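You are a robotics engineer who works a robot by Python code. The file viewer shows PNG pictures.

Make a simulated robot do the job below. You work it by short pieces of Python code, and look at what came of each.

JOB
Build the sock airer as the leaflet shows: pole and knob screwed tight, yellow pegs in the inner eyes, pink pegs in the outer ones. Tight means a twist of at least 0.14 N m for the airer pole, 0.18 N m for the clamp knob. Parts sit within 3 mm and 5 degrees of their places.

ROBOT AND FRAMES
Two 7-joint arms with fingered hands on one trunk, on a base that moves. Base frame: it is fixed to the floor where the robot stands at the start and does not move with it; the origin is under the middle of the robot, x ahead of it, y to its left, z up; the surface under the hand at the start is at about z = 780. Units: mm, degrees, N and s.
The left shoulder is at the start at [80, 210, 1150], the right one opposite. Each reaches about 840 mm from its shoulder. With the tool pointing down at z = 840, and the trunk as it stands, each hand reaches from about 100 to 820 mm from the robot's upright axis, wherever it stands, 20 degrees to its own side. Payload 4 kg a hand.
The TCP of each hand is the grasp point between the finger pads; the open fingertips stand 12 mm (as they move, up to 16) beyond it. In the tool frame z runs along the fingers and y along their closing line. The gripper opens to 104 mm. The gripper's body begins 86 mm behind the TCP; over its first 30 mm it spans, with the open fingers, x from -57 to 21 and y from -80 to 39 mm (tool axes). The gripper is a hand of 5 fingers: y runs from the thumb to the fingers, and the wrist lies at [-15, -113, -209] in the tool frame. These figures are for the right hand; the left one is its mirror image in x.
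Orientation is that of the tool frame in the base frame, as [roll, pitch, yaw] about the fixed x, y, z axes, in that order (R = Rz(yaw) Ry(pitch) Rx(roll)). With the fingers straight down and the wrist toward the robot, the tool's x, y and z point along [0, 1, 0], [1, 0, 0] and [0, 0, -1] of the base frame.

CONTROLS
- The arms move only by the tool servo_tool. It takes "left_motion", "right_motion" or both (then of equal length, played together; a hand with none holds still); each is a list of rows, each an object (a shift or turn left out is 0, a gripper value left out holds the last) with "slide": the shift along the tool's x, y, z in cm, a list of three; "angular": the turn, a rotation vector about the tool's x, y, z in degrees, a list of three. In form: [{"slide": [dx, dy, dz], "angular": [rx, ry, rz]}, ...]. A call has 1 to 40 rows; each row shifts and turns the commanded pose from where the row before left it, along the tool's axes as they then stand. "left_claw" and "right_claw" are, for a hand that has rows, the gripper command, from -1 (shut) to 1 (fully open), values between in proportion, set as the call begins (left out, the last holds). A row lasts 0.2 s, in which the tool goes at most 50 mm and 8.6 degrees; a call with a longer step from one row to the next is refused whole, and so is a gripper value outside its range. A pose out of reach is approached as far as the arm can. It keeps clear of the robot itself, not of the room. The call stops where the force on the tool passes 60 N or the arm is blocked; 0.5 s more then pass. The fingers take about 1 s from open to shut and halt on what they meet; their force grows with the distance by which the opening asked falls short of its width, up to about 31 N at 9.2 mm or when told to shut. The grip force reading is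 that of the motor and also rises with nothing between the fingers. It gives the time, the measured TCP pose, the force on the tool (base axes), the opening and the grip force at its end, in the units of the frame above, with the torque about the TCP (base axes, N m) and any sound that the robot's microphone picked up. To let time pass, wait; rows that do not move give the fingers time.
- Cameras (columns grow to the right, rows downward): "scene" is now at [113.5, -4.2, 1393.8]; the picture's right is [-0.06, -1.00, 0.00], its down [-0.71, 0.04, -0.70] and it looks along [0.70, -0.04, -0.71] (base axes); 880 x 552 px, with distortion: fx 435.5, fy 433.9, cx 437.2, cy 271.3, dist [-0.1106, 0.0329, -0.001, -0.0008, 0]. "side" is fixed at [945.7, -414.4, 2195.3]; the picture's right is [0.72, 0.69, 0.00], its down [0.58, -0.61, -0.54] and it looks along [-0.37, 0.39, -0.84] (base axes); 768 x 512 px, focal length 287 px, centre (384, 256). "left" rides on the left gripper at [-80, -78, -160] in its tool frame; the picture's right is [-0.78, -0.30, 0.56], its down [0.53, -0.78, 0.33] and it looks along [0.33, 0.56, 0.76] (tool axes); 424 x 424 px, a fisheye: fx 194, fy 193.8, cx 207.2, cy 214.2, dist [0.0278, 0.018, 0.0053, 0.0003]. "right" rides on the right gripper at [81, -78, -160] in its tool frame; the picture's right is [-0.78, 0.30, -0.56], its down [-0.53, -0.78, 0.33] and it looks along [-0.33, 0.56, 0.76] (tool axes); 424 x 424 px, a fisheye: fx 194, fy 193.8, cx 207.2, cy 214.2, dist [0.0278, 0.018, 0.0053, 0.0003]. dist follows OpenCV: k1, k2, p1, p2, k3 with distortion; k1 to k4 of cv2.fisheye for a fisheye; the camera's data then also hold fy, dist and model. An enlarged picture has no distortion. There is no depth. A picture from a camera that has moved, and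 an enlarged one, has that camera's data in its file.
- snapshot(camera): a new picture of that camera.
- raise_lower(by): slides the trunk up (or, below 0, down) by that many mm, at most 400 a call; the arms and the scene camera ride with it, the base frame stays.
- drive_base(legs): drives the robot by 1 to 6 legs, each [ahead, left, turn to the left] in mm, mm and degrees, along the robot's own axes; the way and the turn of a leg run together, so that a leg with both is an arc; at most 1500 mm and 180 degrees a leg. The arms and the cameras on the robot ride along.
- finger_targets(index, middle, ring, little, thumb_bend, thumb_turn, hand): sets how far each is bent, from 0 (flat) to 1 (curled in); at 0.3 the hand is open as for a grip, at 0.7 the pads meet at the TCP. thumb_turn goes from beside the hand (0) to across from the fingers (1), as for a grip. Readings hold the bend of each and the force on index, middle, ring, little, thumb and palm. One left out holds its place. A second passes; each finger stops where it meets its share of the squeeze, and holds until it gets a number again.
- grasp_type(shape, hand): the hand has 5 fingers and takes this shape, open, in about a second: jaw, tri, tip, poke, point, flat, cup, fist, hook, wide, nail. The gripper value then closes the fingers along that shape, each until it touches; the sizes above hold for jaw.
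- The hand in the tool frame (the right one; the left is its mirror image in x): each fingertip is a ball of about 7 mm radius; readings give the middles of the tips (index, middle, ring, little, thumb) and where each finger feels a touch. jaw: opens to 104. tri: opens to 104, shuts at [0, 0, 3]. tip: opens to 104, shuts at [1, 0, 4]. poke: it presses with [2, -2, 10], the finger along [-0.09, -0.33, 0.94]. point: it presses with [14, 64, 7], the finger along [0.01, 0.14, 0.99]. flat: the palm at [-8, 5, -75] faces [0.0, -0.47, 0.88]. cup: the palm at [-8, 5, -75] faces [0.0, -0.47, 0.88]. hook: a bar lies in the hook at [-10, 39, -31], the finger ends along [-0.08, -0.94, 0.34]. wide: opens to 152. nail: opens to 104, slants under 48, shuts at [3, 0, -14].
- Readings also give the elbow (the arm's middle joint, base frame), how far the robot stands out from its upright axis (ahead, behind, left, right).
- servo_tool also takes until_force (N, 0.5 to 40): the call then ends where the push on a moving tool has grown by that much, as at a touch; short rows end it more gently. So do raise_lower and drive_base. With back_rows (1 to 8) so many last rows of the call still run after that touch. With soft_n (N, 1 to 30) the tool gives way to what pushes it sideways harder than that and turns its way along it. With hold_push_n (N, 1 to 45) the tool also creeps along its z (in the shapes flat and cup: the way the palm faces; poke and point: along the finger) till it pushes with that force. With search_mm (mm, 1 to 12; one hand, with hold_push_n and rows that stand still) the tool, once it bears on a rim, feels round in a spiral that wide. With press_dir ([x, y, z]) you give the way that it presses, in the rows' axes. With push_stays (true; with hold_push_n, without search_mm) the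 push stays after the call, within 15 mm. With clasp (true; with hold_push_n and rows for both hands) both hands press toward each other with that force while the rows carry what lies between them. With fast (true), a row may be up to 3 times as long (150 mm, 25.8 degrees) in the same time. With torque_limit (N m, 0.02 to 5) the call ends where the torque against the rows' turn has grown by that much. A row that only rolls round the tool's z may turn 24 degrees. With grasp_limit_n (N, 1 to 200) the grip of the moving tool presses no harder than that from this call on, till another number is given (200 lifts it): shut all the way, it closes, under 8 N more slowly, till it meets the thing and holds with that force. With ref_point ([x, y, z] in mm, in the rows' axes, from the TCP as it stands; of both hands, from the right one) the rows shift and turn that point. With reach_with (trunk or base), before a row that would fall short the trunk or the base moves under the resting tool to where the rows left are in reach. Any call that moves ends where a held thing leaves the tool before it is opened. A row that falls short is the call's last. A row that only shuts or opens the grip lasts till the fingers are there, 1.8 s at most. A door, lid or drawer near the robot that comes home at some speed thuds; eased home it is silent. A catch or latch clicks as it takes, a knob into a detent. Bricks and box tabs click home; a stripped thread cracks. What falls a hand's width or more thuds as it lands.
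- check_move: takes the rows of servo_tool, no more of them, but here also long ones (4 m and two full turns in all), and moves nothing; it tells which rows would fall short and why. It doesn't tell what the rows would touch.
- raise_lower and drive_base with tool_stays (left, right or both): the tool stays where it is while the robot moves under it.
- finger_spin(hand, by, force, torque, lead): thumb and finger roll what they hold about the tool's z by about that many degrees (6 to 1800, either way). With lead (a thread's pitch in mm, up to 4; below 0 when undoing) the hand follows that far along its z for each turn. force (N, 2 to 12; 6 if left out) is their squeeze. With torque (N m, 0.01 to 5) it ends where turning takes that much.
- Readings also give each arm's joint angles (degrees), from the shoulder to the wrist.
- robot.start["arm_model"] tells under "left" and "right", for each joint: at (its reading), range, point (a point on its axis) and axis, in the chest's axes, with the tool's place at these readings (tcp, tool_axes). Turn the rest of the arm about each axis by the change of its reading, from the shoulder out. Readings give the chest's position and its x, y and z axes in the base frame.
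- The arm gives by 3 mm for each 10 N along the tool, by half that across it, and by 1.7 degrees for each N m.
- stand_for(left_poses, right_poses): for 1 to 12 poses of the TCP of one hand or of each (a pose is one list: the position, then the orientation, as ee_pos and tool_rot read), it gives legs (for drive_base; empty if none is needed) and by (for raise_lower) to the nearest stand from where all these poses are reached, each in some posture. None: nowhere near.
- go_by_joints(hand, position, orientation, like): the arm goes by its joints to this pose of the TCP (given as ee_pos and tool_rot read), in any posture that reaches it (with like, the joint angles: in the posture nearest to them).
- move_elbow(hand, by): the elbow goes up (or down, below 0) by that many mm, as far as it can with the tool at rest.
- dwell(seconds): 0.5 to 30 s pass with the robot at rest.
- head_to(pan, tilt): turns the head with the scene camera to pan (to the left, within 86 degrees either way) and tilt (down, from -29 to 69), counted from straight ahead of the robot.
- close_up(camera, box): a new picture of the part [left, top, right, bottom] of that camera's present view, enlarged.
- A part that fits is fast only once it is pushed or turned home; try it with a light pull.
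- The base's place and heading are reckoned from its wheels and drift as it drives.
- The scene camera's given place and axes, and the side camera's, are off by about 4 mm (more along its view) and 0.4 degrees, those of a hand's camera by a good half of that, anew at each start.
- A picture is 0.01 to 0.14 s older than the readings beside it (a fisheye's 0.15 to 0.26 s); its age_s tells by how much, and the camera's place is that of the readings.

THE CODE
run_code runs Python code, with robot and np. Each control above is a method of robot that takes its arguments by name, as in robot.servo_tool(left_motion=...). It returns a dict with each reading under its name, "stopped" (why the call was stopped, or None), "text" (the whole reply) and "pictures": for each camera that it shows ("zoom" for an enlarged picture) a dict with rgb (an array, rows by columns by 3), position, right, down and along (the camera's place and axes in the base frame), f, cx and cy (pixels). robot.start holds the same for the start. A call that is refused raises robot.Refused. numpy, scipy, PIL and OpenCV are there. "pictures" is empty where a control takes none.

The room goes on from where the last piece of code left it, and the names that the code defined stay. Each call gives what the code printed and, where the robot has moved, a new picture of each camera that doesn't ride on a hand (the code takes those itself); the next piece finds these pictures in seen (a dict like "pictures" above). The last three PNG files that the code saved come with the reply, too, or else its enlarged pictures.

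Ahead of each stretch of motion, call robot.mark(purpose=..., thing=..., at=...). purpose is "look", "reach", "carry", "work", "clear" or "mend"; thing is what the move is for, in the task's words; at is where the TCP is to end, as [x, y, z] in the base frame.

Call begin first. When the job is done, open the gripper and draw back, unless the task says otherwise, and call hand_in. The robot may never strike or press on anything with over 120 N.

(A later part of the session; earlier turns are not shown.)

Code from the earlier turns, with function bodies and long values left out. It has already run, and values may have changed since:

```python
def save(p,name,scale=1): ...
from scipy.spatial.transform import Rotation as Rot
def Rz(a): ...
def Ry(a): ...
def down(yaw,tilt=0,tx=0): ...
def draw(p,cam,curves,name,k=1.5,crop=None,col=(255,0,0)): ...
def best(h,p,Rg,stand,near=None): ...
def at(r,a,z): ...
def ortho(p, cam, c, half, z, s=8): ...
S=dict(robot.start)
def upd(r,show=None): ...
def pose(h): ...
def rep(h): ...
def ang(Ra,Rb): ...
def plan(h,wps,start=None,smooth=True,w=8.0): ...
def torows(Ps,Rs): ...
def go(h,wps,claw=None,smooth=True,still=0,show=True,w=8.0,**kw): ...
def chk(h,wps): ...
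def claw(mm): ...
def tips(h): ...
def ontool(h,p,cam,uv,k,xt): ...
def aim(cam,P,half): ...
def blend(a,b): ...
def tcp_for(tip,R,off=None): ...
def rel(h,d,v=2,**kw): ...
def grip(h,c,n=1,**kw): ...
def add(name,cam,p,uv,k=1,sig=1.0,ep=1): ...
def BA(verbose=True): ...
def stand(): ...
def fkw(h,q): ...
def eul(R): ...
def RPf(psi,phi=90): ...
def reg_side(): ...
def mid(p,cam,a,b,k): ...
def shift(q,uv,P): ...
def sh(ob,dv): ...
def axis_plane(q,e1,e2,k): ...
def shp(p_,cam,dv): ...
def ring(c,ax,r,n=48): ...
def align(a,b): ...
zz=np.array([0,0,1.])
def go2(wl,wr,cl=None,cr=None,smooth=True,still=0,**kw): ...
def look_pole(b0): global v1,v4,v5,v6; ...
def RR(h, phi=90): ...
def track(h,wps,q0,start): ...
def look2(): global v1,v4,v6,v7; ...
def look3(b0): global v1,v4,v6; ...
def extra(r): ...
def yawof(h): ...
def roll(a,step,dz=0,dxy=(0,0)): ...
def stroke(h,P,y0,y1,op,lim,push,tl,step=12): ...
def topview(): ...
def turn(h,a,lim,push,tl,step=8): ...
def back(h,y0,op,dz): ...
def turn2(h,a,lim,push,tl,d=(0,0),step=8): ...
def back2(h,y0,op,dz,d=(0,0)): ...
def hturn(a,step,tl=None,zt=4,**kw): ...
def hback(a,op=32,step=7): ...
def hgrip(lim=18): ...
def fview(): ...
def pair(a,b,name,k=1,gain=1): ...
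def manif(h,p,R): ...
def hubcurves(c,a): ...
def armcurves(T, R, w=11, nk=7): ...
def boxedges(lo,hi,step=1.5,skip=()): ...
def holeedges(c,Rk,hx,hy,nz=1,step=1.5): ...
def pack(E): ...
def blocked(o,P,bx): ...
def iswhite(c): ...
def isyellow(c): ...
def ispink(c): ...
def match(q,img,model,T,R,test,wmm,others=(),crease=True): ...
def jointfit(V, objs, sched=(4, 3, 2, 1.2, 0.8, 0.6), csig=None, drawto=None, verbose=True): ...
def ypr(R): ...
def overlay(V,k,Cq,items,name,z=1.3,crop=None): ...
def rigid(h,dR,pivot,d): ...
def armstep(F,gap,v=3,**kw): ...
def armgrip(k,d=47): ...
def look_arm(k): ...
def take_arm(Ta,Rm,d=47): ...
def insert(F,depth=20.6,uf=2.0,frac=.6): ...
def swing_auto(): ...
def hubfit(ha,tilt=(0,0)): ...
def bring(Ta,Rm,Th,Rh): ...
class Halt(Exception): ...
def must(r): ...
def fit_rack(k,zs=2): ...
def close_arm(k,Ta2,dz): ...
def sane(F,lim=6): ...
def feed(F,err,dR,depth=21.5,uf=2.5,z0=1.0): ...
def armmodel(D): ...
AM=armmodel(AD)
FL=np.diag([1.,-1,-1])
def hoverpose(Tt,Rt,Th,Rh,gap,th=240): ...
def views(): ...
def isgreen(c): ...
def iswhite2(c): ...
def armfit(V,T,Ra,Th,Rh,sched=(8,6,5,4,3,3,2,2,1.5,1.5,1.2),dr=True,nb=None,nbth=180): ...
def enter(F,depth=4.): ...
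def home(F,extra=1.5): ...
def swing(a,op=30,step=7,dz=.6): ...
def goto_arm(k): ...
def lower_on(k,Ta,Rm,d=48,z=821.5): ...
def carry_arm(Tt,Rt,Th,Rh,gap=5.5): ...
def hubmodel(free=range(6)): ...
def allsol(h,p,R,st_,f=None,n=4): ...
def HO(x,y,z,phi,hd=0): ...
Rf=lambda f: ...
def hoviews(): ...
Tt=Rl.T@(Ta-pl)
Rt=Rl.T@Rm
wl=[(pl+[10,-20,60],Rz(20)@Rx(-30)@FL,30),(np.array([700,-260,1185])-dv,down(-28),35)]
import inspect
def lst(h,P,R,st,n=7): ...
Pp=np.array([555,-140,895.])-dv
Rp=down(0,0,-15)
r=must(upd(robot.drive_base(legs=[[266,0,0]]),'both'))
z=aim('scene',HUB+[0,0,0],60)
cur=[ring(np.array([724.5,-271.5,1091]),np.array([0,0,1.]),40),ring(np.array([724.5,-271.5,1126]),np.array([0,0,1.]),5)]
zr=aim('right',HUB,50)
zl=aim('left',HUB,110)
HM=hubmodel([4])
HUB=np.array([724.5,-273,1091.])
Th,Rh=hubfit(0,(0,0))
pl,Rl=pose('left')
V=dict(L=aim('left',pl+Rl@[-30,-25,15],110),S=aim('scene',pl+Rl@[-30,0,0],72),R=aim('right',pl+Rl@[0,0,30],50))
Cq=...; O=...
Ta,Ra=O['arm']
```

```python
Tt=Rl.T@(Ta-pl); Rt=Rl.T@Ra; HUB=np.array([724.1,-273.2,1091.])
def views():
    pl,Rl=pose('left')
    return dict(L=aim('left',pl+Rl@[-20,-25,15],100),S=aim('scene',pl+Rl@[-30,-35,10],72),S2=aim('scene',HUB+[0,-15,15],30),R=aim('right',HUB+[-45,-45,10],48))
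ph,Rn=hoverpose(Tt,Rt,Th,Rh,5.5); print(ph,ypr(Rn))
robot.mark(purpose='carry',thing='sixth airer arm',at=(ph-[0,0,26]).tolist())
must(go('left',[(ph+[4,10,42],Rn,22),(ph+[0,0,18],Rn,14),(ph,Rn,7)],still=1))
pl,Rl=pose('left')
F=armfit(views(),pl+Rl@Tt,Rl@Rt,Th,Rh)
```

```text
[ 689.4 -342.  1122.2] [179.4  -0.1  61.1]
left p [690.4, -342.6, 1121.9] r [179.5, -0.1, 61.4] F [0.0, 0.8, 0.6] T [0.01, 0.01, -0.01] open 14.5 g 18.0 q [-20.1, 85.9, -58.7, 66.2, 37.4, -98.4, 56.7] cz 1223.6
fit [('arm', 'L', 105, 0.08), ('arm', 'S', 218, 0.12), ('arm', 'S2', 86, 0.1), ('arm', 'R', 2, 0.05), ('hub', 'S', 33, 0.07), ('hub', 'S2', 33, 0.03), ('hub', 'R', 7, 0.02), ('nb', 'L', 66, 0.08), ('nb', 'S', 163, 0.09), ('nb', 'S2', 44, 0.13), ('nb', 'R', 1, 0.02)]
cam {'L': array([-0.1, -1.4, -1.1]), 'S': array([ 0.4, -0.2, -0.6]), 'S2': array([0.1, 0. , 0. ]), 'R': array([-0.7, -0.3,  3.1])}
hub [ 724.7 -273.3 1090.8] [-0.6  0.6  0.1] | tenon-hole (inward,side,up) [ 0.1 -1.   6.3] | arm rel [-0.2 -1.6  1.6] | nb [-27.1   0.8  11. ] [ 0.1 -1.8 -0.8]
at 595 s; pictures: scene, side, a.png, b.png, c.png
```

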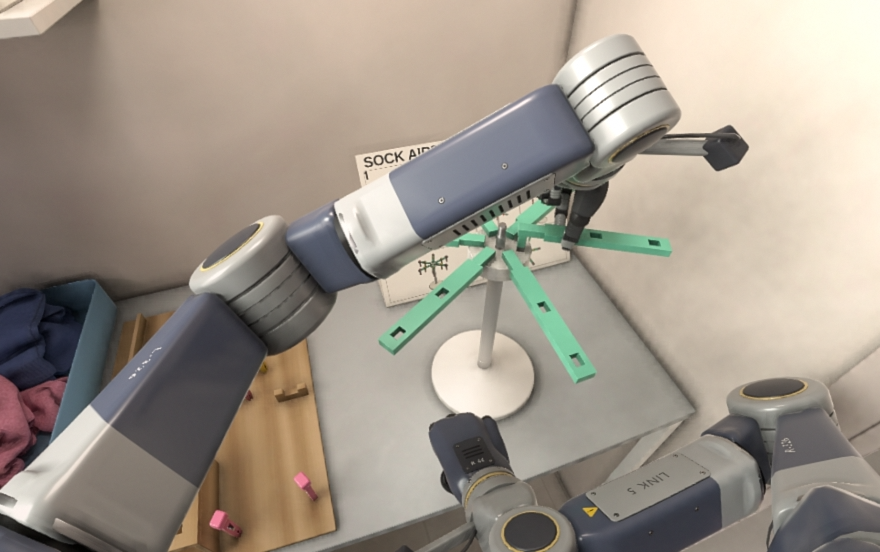

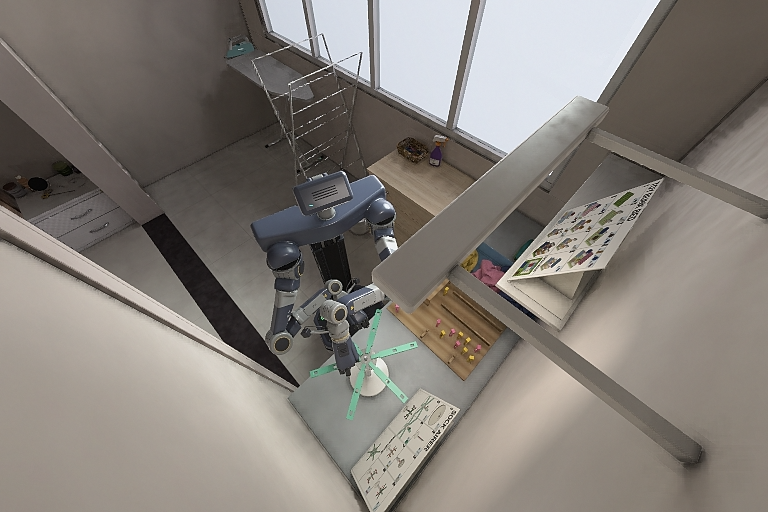

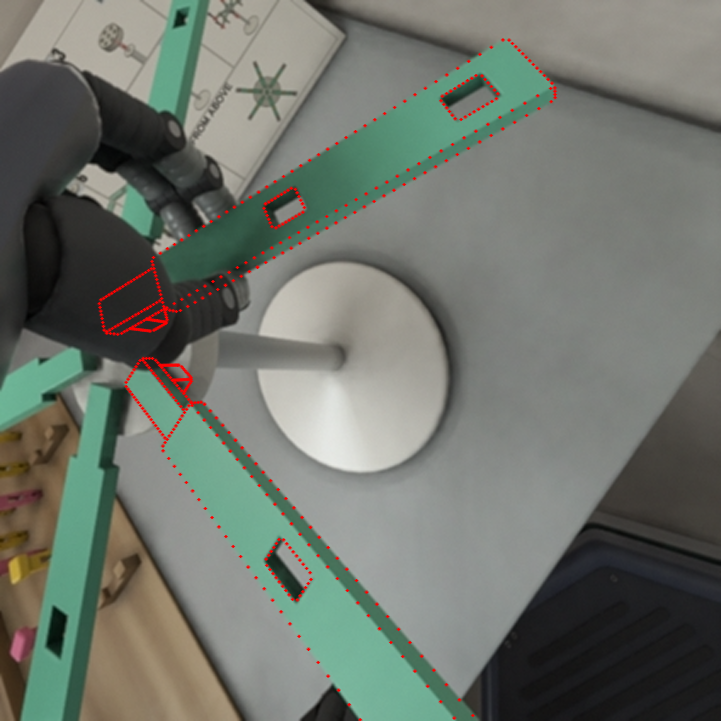

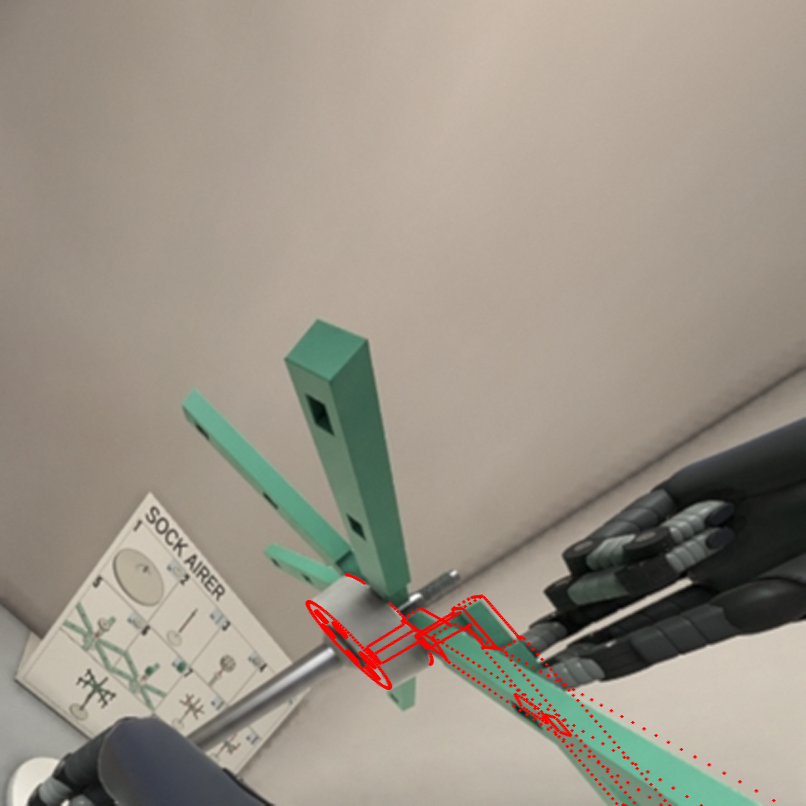

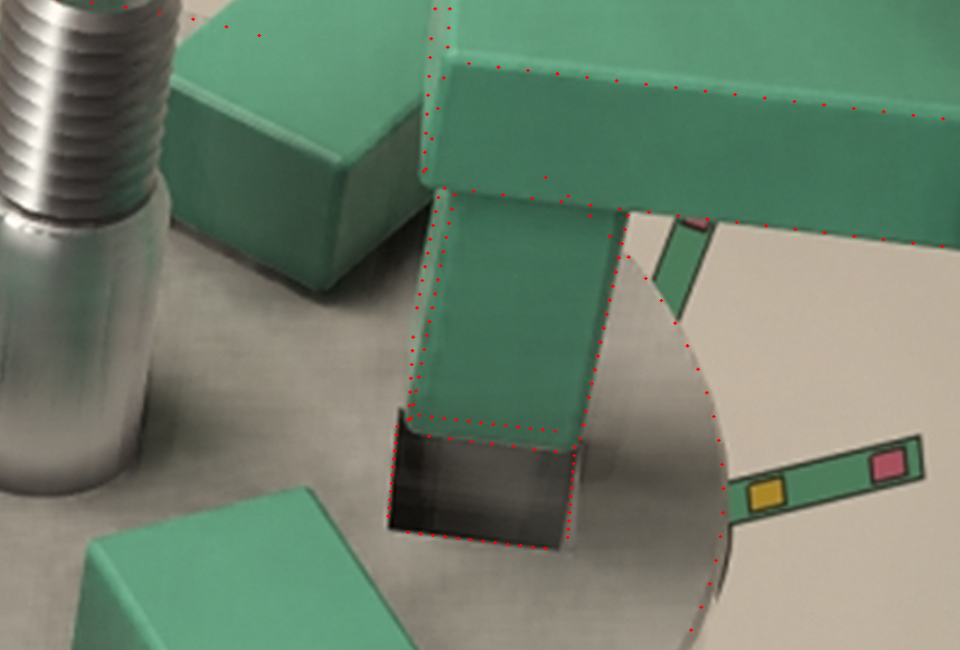

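```python
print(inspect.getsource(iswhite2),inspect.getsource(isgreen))
Th,Rh=F['O']['hub']
def armat(Th,Rh,th):
    k=min(range(6),key=lambda k:abs((ypr(Rh)[2]+60*k-th+180)%360-180)); return Th+Rh@Rz(60*k)@[26.6,0,9.8],Rh@Rz(60*k+180)@Ry(-1.8)
pl,Rl=pose('left')
V=views(); V['L2']=aim('left',HUB+[-20,10,0],60); V['L3']=aim('left',HUB+[60,-100,0],60); V['S3']=aim('scene',HUB+[-80,0,0],95)
isgrey=lambda c:(np.abs(c[...,0]-c[...,1])<14)&(np.abs(c[...,2]-c[...,1])<16)&(c.mean(-1)>75)
objs=dict(arm=dict(model=AM,T=F['O']['arm'][0],R=F['O']['arm'][1],test=isgreen,sig=[4,4,3,3,3,3]),hub=dict(model=HM,T=Th.copy(),R=Rh,test=iswhite2,sig=[1,1,.5,1,1,3],crease=False))
for th in (180,120,300):
    T_,R_=armat(Th,Rh,th); objs['n%d'%th]=dict(model=AM,T=T_,R=R_,test=isgreen,sig=[2,2,2,2,2,3])
O,Cq,cov=jointfit(V,objs,sched=(4,3,2,2,1.5,1.2),csig=dict(R=4))
Th2,Rh2=O['hub']; print('hub',Th2,ypr(Rh2))
for n in O:
    if n!='hub':
        T_,R_=O[n]; print(n,'origin',(T_-Th2).round(2),'at hub top level',(T_+R_@[0,0,-9.8]-Th2).round(2),'tenon bottom',(T_+R_@[0,0,-29.3]-Th2).round(2),ypr(R_))
overlay(V,'L2',Cq,[(AM,*O[n]) for n in O if n!='hub']+[(HM,*O['hub'])],'a.png',2); overlay(V,'R',Cq,[(AM,*O[n]) for n in O if n!='hub']+[(HM,*O['hub'])],'b.png',2)
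```

```text
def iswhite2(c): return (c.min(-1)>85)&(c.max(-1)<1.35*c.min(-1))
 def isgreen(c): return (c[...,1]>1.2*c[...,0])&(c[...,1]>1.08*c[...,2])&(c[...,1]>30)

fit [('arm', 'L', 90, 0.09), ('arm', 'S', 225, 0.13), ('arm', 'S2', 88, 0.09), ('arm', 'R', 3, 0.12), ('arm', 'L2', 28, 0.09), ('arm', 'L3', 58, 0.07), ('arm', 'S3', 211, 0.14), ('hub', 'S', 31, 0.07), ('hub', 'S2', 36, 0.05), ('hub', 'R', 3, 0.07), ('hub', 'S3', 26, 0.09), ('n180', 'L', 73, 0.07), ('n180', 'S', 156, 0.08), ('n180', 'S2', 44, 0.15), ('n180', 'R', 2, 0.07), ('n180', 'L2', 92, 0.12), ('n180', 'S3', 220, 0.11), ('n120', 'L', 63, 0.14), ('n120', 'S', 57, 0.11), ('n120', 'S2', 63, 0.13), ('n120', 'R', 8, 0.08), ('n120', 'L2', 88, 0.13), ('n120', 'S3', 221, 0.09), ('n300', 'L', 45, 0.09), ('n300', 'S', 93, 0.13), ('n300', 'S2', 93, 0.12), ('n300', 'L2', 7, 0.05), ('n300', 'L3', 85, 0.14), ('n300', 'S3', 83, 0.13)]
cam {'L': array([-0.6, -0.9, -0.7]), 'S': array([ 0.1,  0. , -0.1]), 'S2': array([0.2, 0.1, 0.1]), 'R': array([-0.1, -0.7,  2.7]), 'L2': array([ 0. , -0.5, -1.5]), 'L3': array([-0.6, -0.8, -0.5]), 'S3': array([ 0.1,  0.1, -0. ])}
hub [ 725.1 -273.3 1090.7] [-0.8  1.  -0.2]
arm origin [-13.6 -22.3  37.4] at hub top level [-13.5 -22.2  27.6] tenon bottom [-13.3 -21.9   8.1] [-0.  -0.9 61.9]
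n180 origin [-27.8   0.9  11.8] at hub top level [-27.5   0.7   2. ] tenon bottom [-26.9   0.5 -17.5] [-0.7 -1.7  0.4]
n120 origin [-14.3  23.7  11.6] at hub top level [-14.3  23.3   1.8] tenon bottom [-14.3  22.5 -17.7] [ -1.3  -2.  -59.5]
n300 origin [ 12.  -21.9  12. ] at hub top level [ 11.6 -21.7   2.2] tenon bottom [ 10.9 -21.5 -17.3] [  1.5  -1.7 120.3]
at 595 s; pictures: a.png, b.png
```

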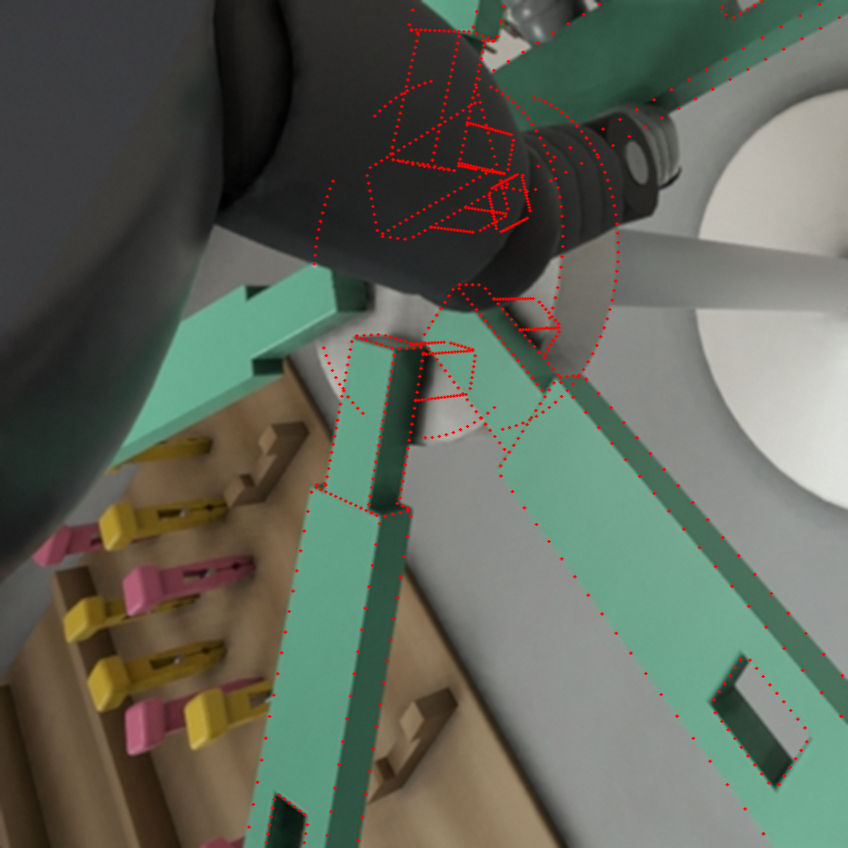

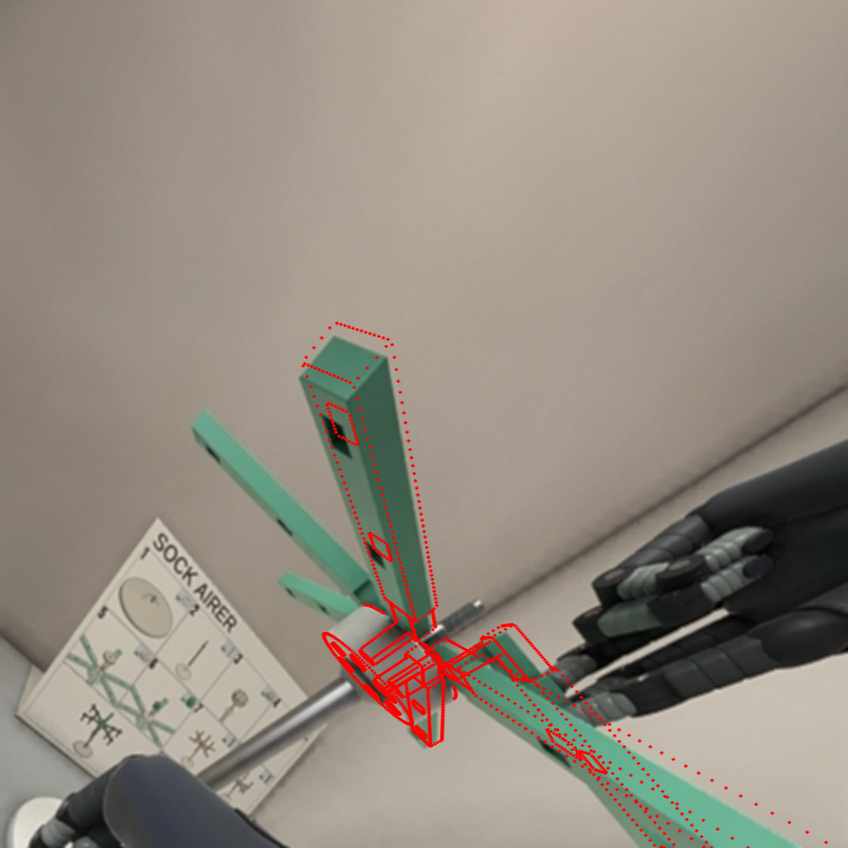

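```python
F['err']=np.array([.2,-.9,6.2]); F['dR']=Rz(-1.6)@Rot.from_rotvec(Rz(60)@[0,np.radians(.9),0]).as_matrix()
F1=enter(F,4.2)
```

```text
left p [688.5, -340.4, 1113.9] r [179.5, 0.7, 60.2] F [0.8, -0.7, -0.4] T [0.05, -0.01, 0.0] open 14.4 g 17.9 q [-19.0, 84.1, -58.6, 68.3, 37.2, -97.3, 56.6] cz 1223.6
fit [('arm', 'L', 86, 0.1), ('arm', 'S', 227, 0.12), ('arm', 'S2', 93, 0.11), ('arm', 'R', 2, 0.04), ('hub', 'S', 15, 0.12), ('hub', 'S2', 18, 0.07), ('hub', 'R', 1, 0.03), ('nb', 'L', 58, 0.09), ('nb', 'S', 159, 0.08), ('nb', 'S2', 45, 0.22), ('nb', 'R', 5, 0.05)]
cam {'L': array([-0.8, -1. ,  2. ]), 'S': array([ 0.5, -0.3, -0.7]), 'S2': array([ 0.1,  0.1, -0.1]), 'R': array([0.2, 0.8, 1.6])}
hub [ 724.7 -273.2 1090.7] [-0.4  1.   0.1] | tenon-hole (inward,side,up) [-0.4  0.7 -2.7] | arm rel [-0.9 -1.5  0.3] | nb [-27.8   0.5  11.1] [ 0.3 -2.4  0.3]
at 597 s; pictures: scene, side, a.png, b.png, c.png
```

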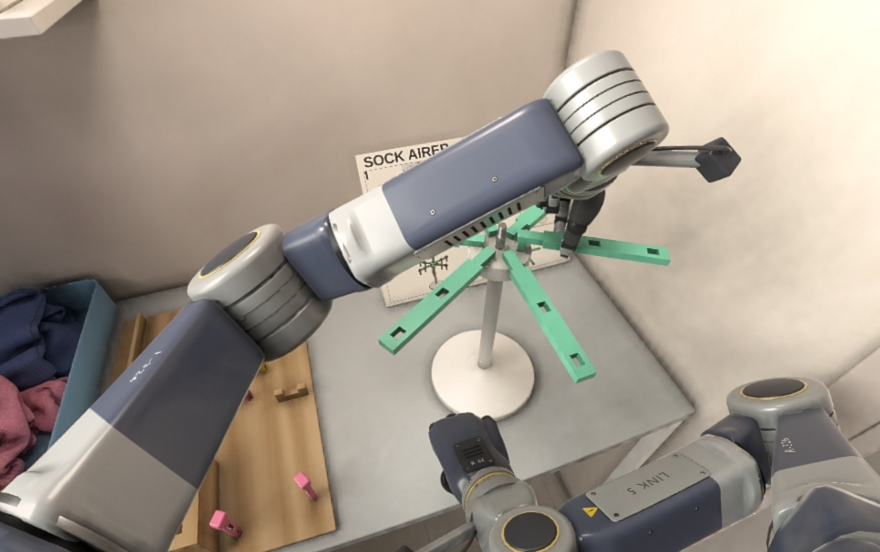

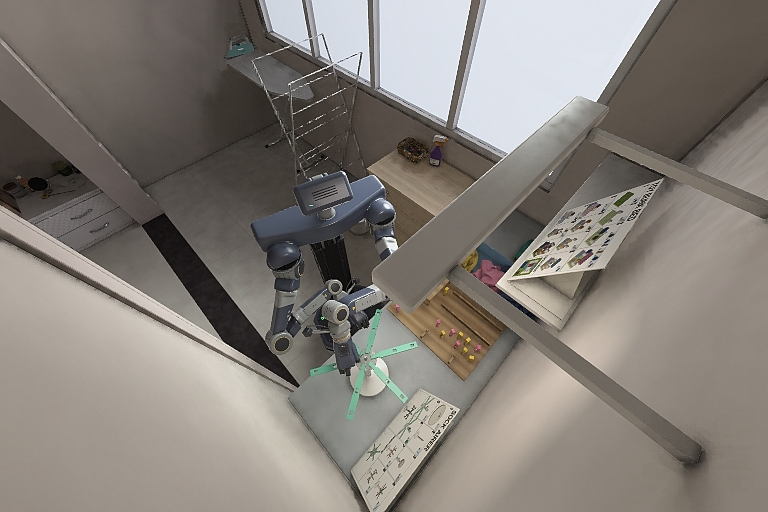

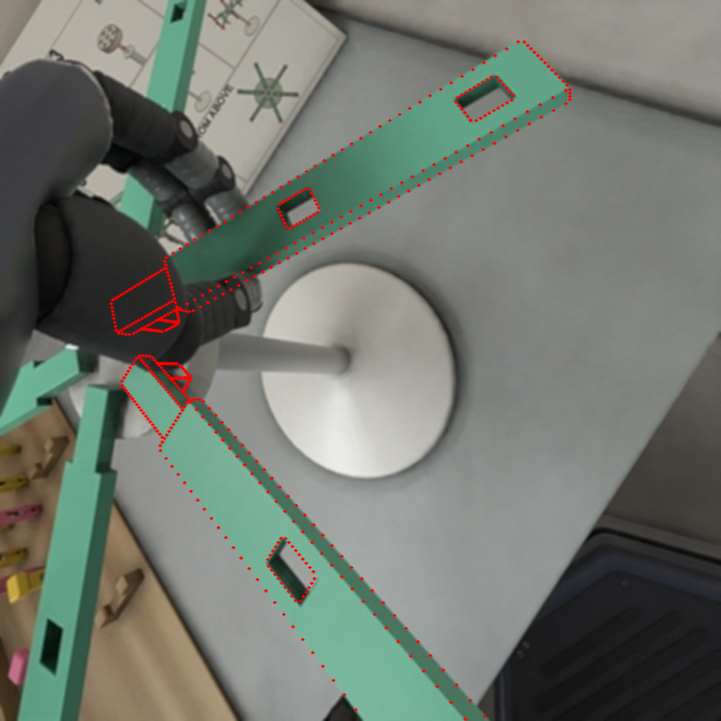

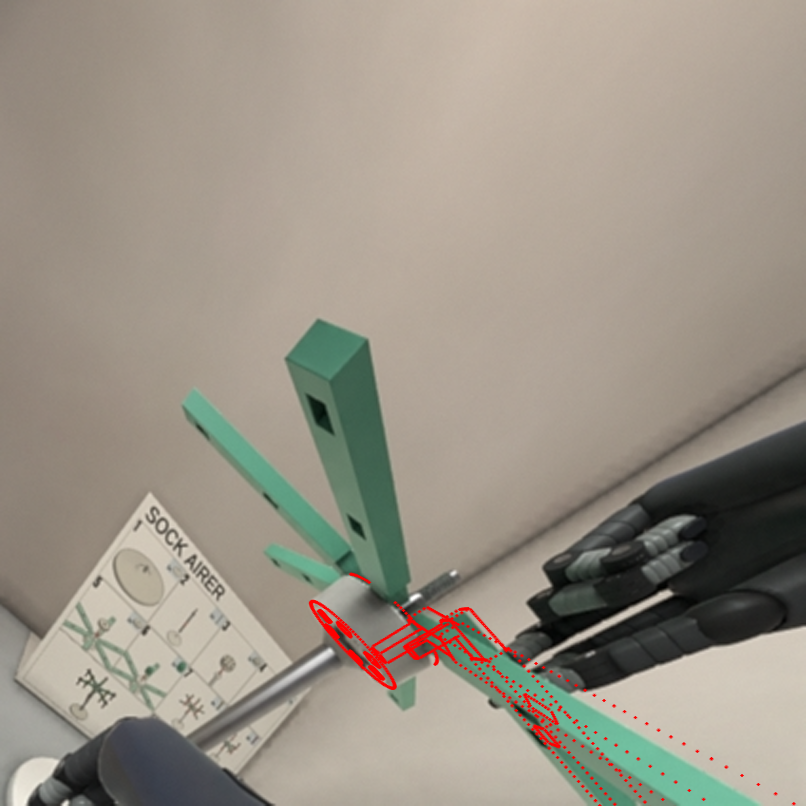

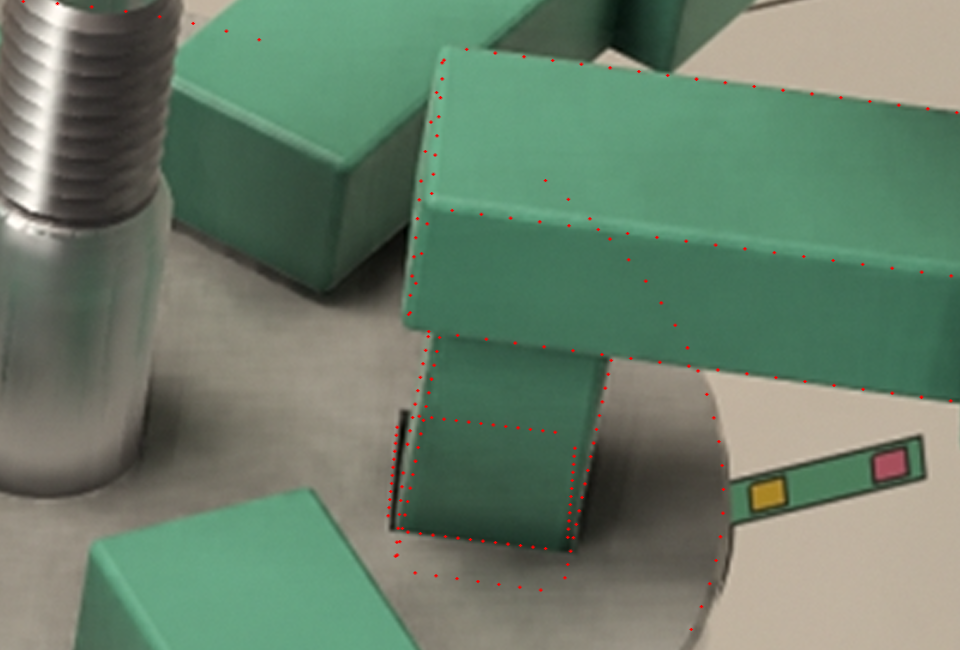

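```python
F2=home(F1,0.8)
save(aim('scene',HUB+[0,-10,5],36),'c.png')
```

```text
left p [687.2, -341.2, 1095.0] r [179.5, 0.7, 60.2] F [0.4, -1.0, 0.7] T [0.03, 0.01, -0.02] open 14.4 g 17.8 q [-18.5, 81.8, -59.4, 69.4, 35.9, -96.0, 57.3] cz 1223.7
fit [('arm', 'L', 107, 0.09), ('arm', 'S', 212, 0.13), ('arm', 'S2', 80, 0.1), ('arm', 'R', 2, 0.1), ('hub', 'L', 1, 0.83), ('hub', 'S', 12, 0.41), ('hub', 'S2', 22, 0.2), ('hub', 'R', 10, 0.06), ('nb', 'L', 69, 0.09), ('nb', 'S', 165, 0.09), ('nb', 'S2', 44, 0.09), ('nb', 'R', 3, 0.05)]
cam {'L': array([-0.1, -0.3,  0.5]), 'S': array([ 0. , -0.1, -0.2]), 'S2': array([0. , 0. , 0.1]), 'R': array([ 1.3,  2.3, -1. ])}
hub [ 724.2 -272.9 1090.7] [-0.4  1.8 -4.5] | tenon-hole (inward,side,up) [  0.5  -2.1 -18.8] | arm rel [-1.5 -3.2  4.7] | nb [-27.3   0.1  10.9] [ 0.5 -3.1  0.1]
at 599 s; pictures: scene, side, c.png
```

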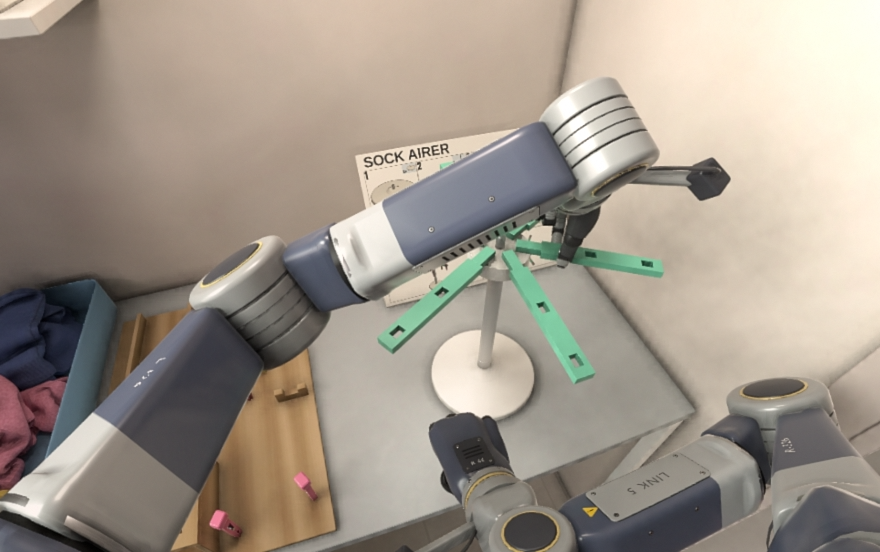

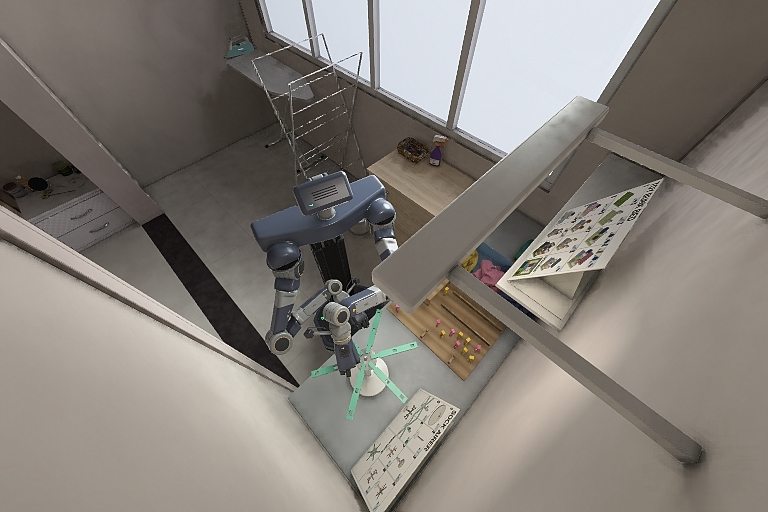

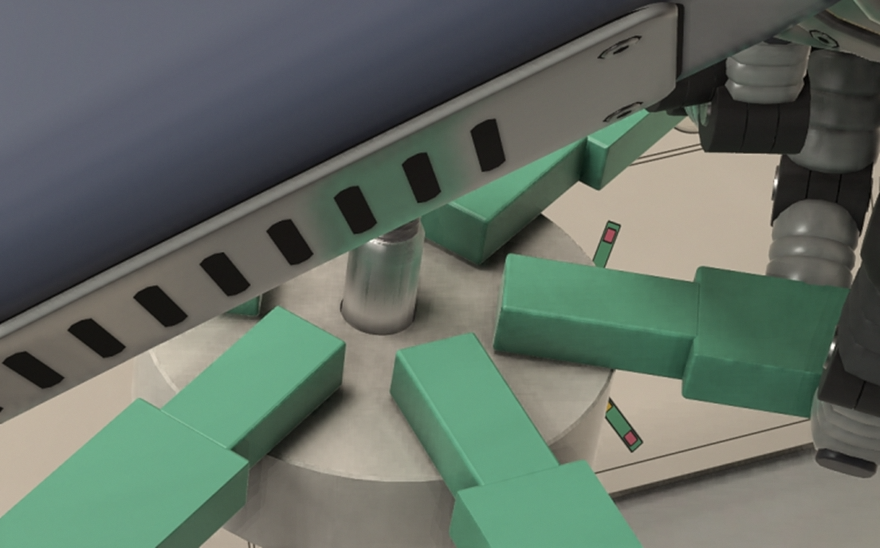

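```python
stw=stand(); print(stw)
for y in (-30,-15,0,15,30,45,60): 
    m,q,E=best('left',np.array([662,319,876.]),down(y),stw,near=np.array(S['left_joint angles'])); m2,q2,E2=best('left',np.array([662,319,876.]),down(y),stw); print(y,round(m),None if q is None else q.round(),round(m2),None if q2 is None else q2.round())
pl,Rl=pose('left')
wps=[(pl+[0,0,20],None,10),(pl+[0,5,65],None,25),((690,-60,1165),down(-12),45),((664,290,1010),down(15),45),((662,319,935),down(15),25)]
o=track('left',wps,S['left_joint angles'],pose('left'))
for a in o[::3]: print(a[0].round(),round(a[1],1),round(a[2]),a[3].round())
chk('left',wps)
```

```text
(257.4, -34.6, -15.1, 1223.7)
-30 8 [  99.   16.  -37.  105.   47. -103.  -61.] 10 [  89.   14.  -24.  105.   44. -105.  -63.]
-15 15 [  74.    8.   -8.  111.   35. -100.  -54.] 26 [-51. -20. 107. 111.  47. -89. -42.]
0 22 [ 52.   3.  13. 117.  27. -93. -42.] 30 [-40. -17.  94. 117.  37. -84. -28.]
15 26 [ 50.  -2.   9. 121.  17. -86. -25.] 26 [ 50.  -2.   9. 121.  17. -86. -25.]
30 24 [ 50.  -4.   2. 123.   4. -82.  -6.] 24 [ 50.  -4.   2. 123.   4. -82.  -6.]
45 24 [ 50.  -5.  -6. 123. -10. -83.  14.] 24 [ 50.  -5.  -6. 123. -10. -83.  14.]
60 26 [ 53.  -3. -16. 121. -22. -88.  32.] 26 [ 53.  -3. -16. 121. -22. -88.  32.]
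[-19.  82. -59.  69.  36. -96.  57.] 0.0 19 [ 643.   -3. 1171.]
[-19.  85. -59.  68.  38. -97.  56.] 0.0 18 [ 644.   -6. 1187.]
[ -13.   91.  -59.   75.   45. -104.   59.] 0.0 11 [ 661.   21. 1216.]
[  10.   99.  -66.   97.   64. -106.   74.] 0.0 9 [ 686.  137. 1261.]
[  35.  107.  -65.  113.   78. -101.   80.] 0.0 14 [ 654.  262. 1301.]
[ 62. 102. -65. 130.  78. -96.  80.] 0.0 17 [ 577.  374. 1276.]
[ 92.  87. -72. 138.  68. -89.  64.] 0.0 9 [ 439.  443. 1199.]
[107.  50. -70. 133.  47. -97.  27.] 36.3 0 [ 362.  371. 1023.]
[  90.   13.  -34.  128.   22. -102.  -12.] 0.0 13 [391. 200. 926.]
26 every row is in reach
left fingertips at the last pose, as now bent (base frame): [[680.0, 314.0, 931.0], [675.0, 330.0, 931.0], [654.0, 342.0, 1000.0], [650.0, 353.0, 1005.0], [647.0, 314.0, 932.0]]
at 599 s; pictures: scene, side
```

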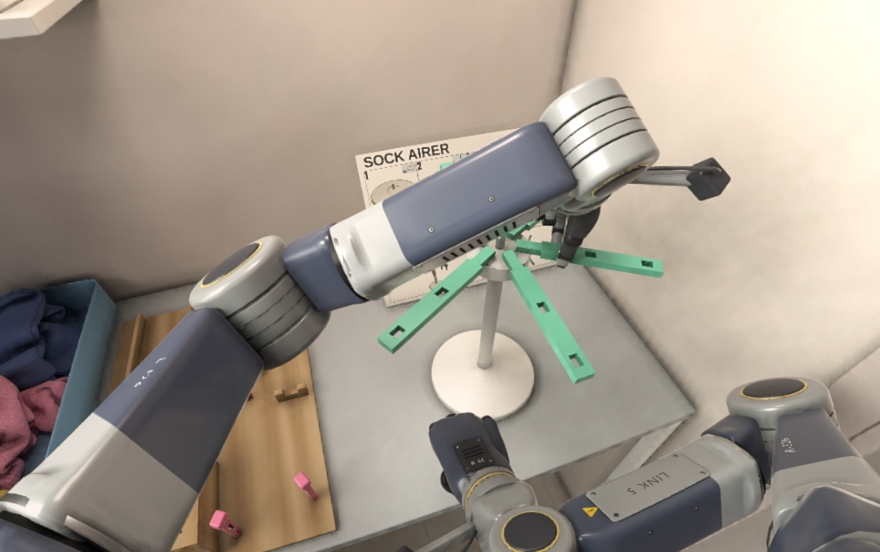

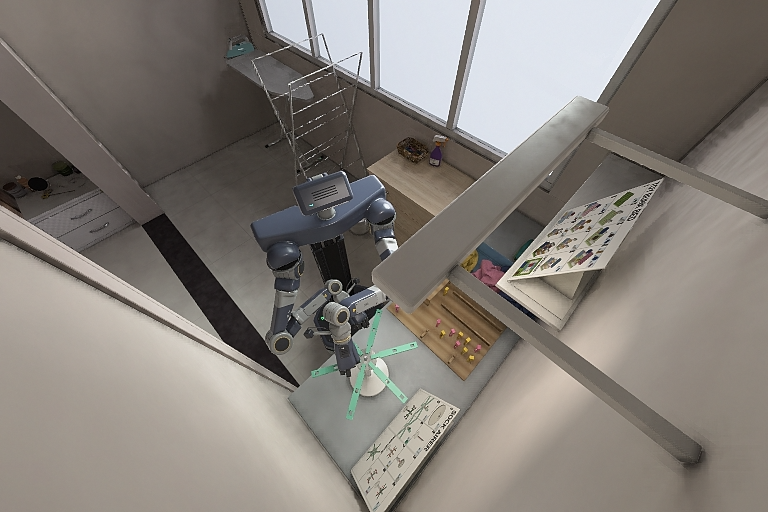

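```python
for y in (-25,-10,0):
    wps=[(pl+[0,0,20],None,10),(pl+[0,5,65],None,25),((730,-40,1160),down(-25),45),((720,200,1030),down(y),45),((662,319,935),down(y),35),((662,319,876),down(y),25)]
    o=track('left',wps,S['left_joint angles'],pose('left')); print(y)
    for a in o[10::2]: print('  ',a[0].round(),round(a[1],1),round(a[2]),a[3].round())
```

```text
-25
   [  23.   96.  -62.  102.   67. -100.   61.] 0.0 15 [ 682.  207. 1244.]
   [ 41.  96. -61. 110.  74. -95.  55.] 0.0 20 [ 648.  295. 1245.]
   [ 58.  90. -62. 118.  75. -90.  47.] 0.0 25 [ 595.  364. 1214.]
   [ 74.  81. -65. 123.  74. -85.  34.] 0.0 24 [ 523.  410. 1167.]
   [ 89.  69. -68. 123.  72. -84.  16.] 0.0 18 [ 448.  419. 1109.]
   [100.  55. -67. 120.  69. -87.  -3.] 0.0 7 [ 391.  390. 1045.]
   [104.  36. -57. 118.  60. -99. -25.] 0.0 3 [375. 313. 972.]
   [  95.   22.  -34.  112.   50. -108.  -46.] 0.0 7 [393. 244. 938.]
   [  85.   14.  -20.  109.   42. -106.  -57.] 0.0 9 [401. 203. 927.]
   [  78.   11.  -11.  107.   39. -104.  -61.] 0.0 11 [403. 185. 924.]
-10
   [  23.   96.  -62.  102.   67. -100.   61.] 0.0 15 [ 682.  207. 1244.]
   [ 41.  96. -61. 110.  74. -96.  56.] 0.0 19 [ 649.  295. 1246.]
   [ 57.  92. -63. 119.  74. -91.  53.] 0.0 24 [ 599.  362. 1223.]
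   [ 73.  84. -67. 125.  71. -87.  46.] 0.0 22 [ 531.  409. 1185.]
   [ 88.  74. -71. 126.  66. -84.  34.] 0.0 19 [ 454.  427. 1134.]
   [101.  60. -74. 126.  61. -84.  18.] 0.0 6 [ 385.  406. 1069.]
   [107.  35. -63. 123.  51. -96.  -9.] 6.2 0 [365. 310. 970.]
   [  93.   16.  -32.  118.   40. -104.  -36.] 0.0 11 [392. 215. 930.]
   [  81.    9.  -16.  115.   34. -100.  -46.] 0.0 15 [394. 174. 923.]
   [ 72.   6.  -6. 113.  33. -97. -50.] 0.0 18 [393. 158. 922.]
0
   [  23.   96.  -62.  102.   67. -100.   61.] 0.0 15 [ 682.  207. 1244.]
   [ 41.  96. -61. 110.  74. -96.  56.] 0.0 19 [ 649.  295. 1247.]
   [ 57.  93. -64. 119.  74. -92.  57.] 0.0 23 [ 601.  359. 1229.]
   [ 72.  87. -68. 125.  69. -89.  54.] 0.0 22 [ 537.  407. 1199.]
   [ 86.  78. -74. 128.  62. -85.  48.] 0.0 19 [ 464.  430. 1156.]
   [101.  67. -79. 128.  56. -83.  34.] 0.0 6 [ 389.  422. 1099.]
   [107.  42. -75. 127.  47. -89.   7.] 56.8 0 [362. 343. 996.]
   [  95.   13.  -35.  122.   33. -101.  -28.] 0.0 12 [386. 202. 927.]
   [ 80.   5. -16. 118.  28. -96. -38.] 0.0 19 [387. 158. 922.]
   [ 71.   3.  -6. 116.  27. -93. -41.] 0.0 22 [383. 144. 922.]
at 599 s; pictures: none, as the robot has not moved
```

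```python
robot.mark(purpose='clear',thing='sixth airer arm',at=(pl+[0,0,45]).tolist())
must(go('left',[(pl+[0,0,.5],None,1),(pl+[0,0,1],None,1),(pl+[0,0,1.5],None,1),(pl+[0,0,8],None,7),(pl+[0,2,40],None,18)],claw=claw(34),smooth=False,show=False))
robot.mark(purpose='reach',thing='clamp washer',at=[662,319,877])
pl,Rl=pose('left')
wps=[(pl+[6,40,25],None,30),((730,-40,1160),down(-25),45),((720,200,1030),down(-10),45),((664,319,945),down(-10),35),((663,319,925),down(-10),20)]
must(go('left',wps,claw=claw(70),still=1)); print(S['left_elbow'],S['left_fingertips'])
WC=np.array([662,319,872.])
zl=aim('left',WC,75); draw(zl,'left',[ring(WC,zz,28),ring(WC,zz,6.25)],'a.png',2)
zs=aim('scene',WC+[-20,-30,0],55); draw(zs,'scene',[ring(WC,zz,28),ring(WC,zz,6.25)],'b.png',1.2)
zh=aim('scene',HUB,40); save(zh,'c.png')
```

```text
left p [665.4, 319.7, 925.5] r [179.6, 0.0, 79.8] F [-0.8, 0.5, -0.3] T [0.02, 0.01, 0.02] open 70.3 g 0.1 q [102.5, 16.2, -40.9, 116.7, 41.4, -100.4, -37.4] cz 1225.8
[378.4, 218.6, 930.5] [[-10.2, 42.3, 3.9], [8.2, 41.5, 3.6], [24.9, -7.7, -56.3], [37.6, -9.5, -62.0], [-0.2, -43.0, 3.4]]
at 608 s; pictures: scene, side, a.png, b.png, c.png
```

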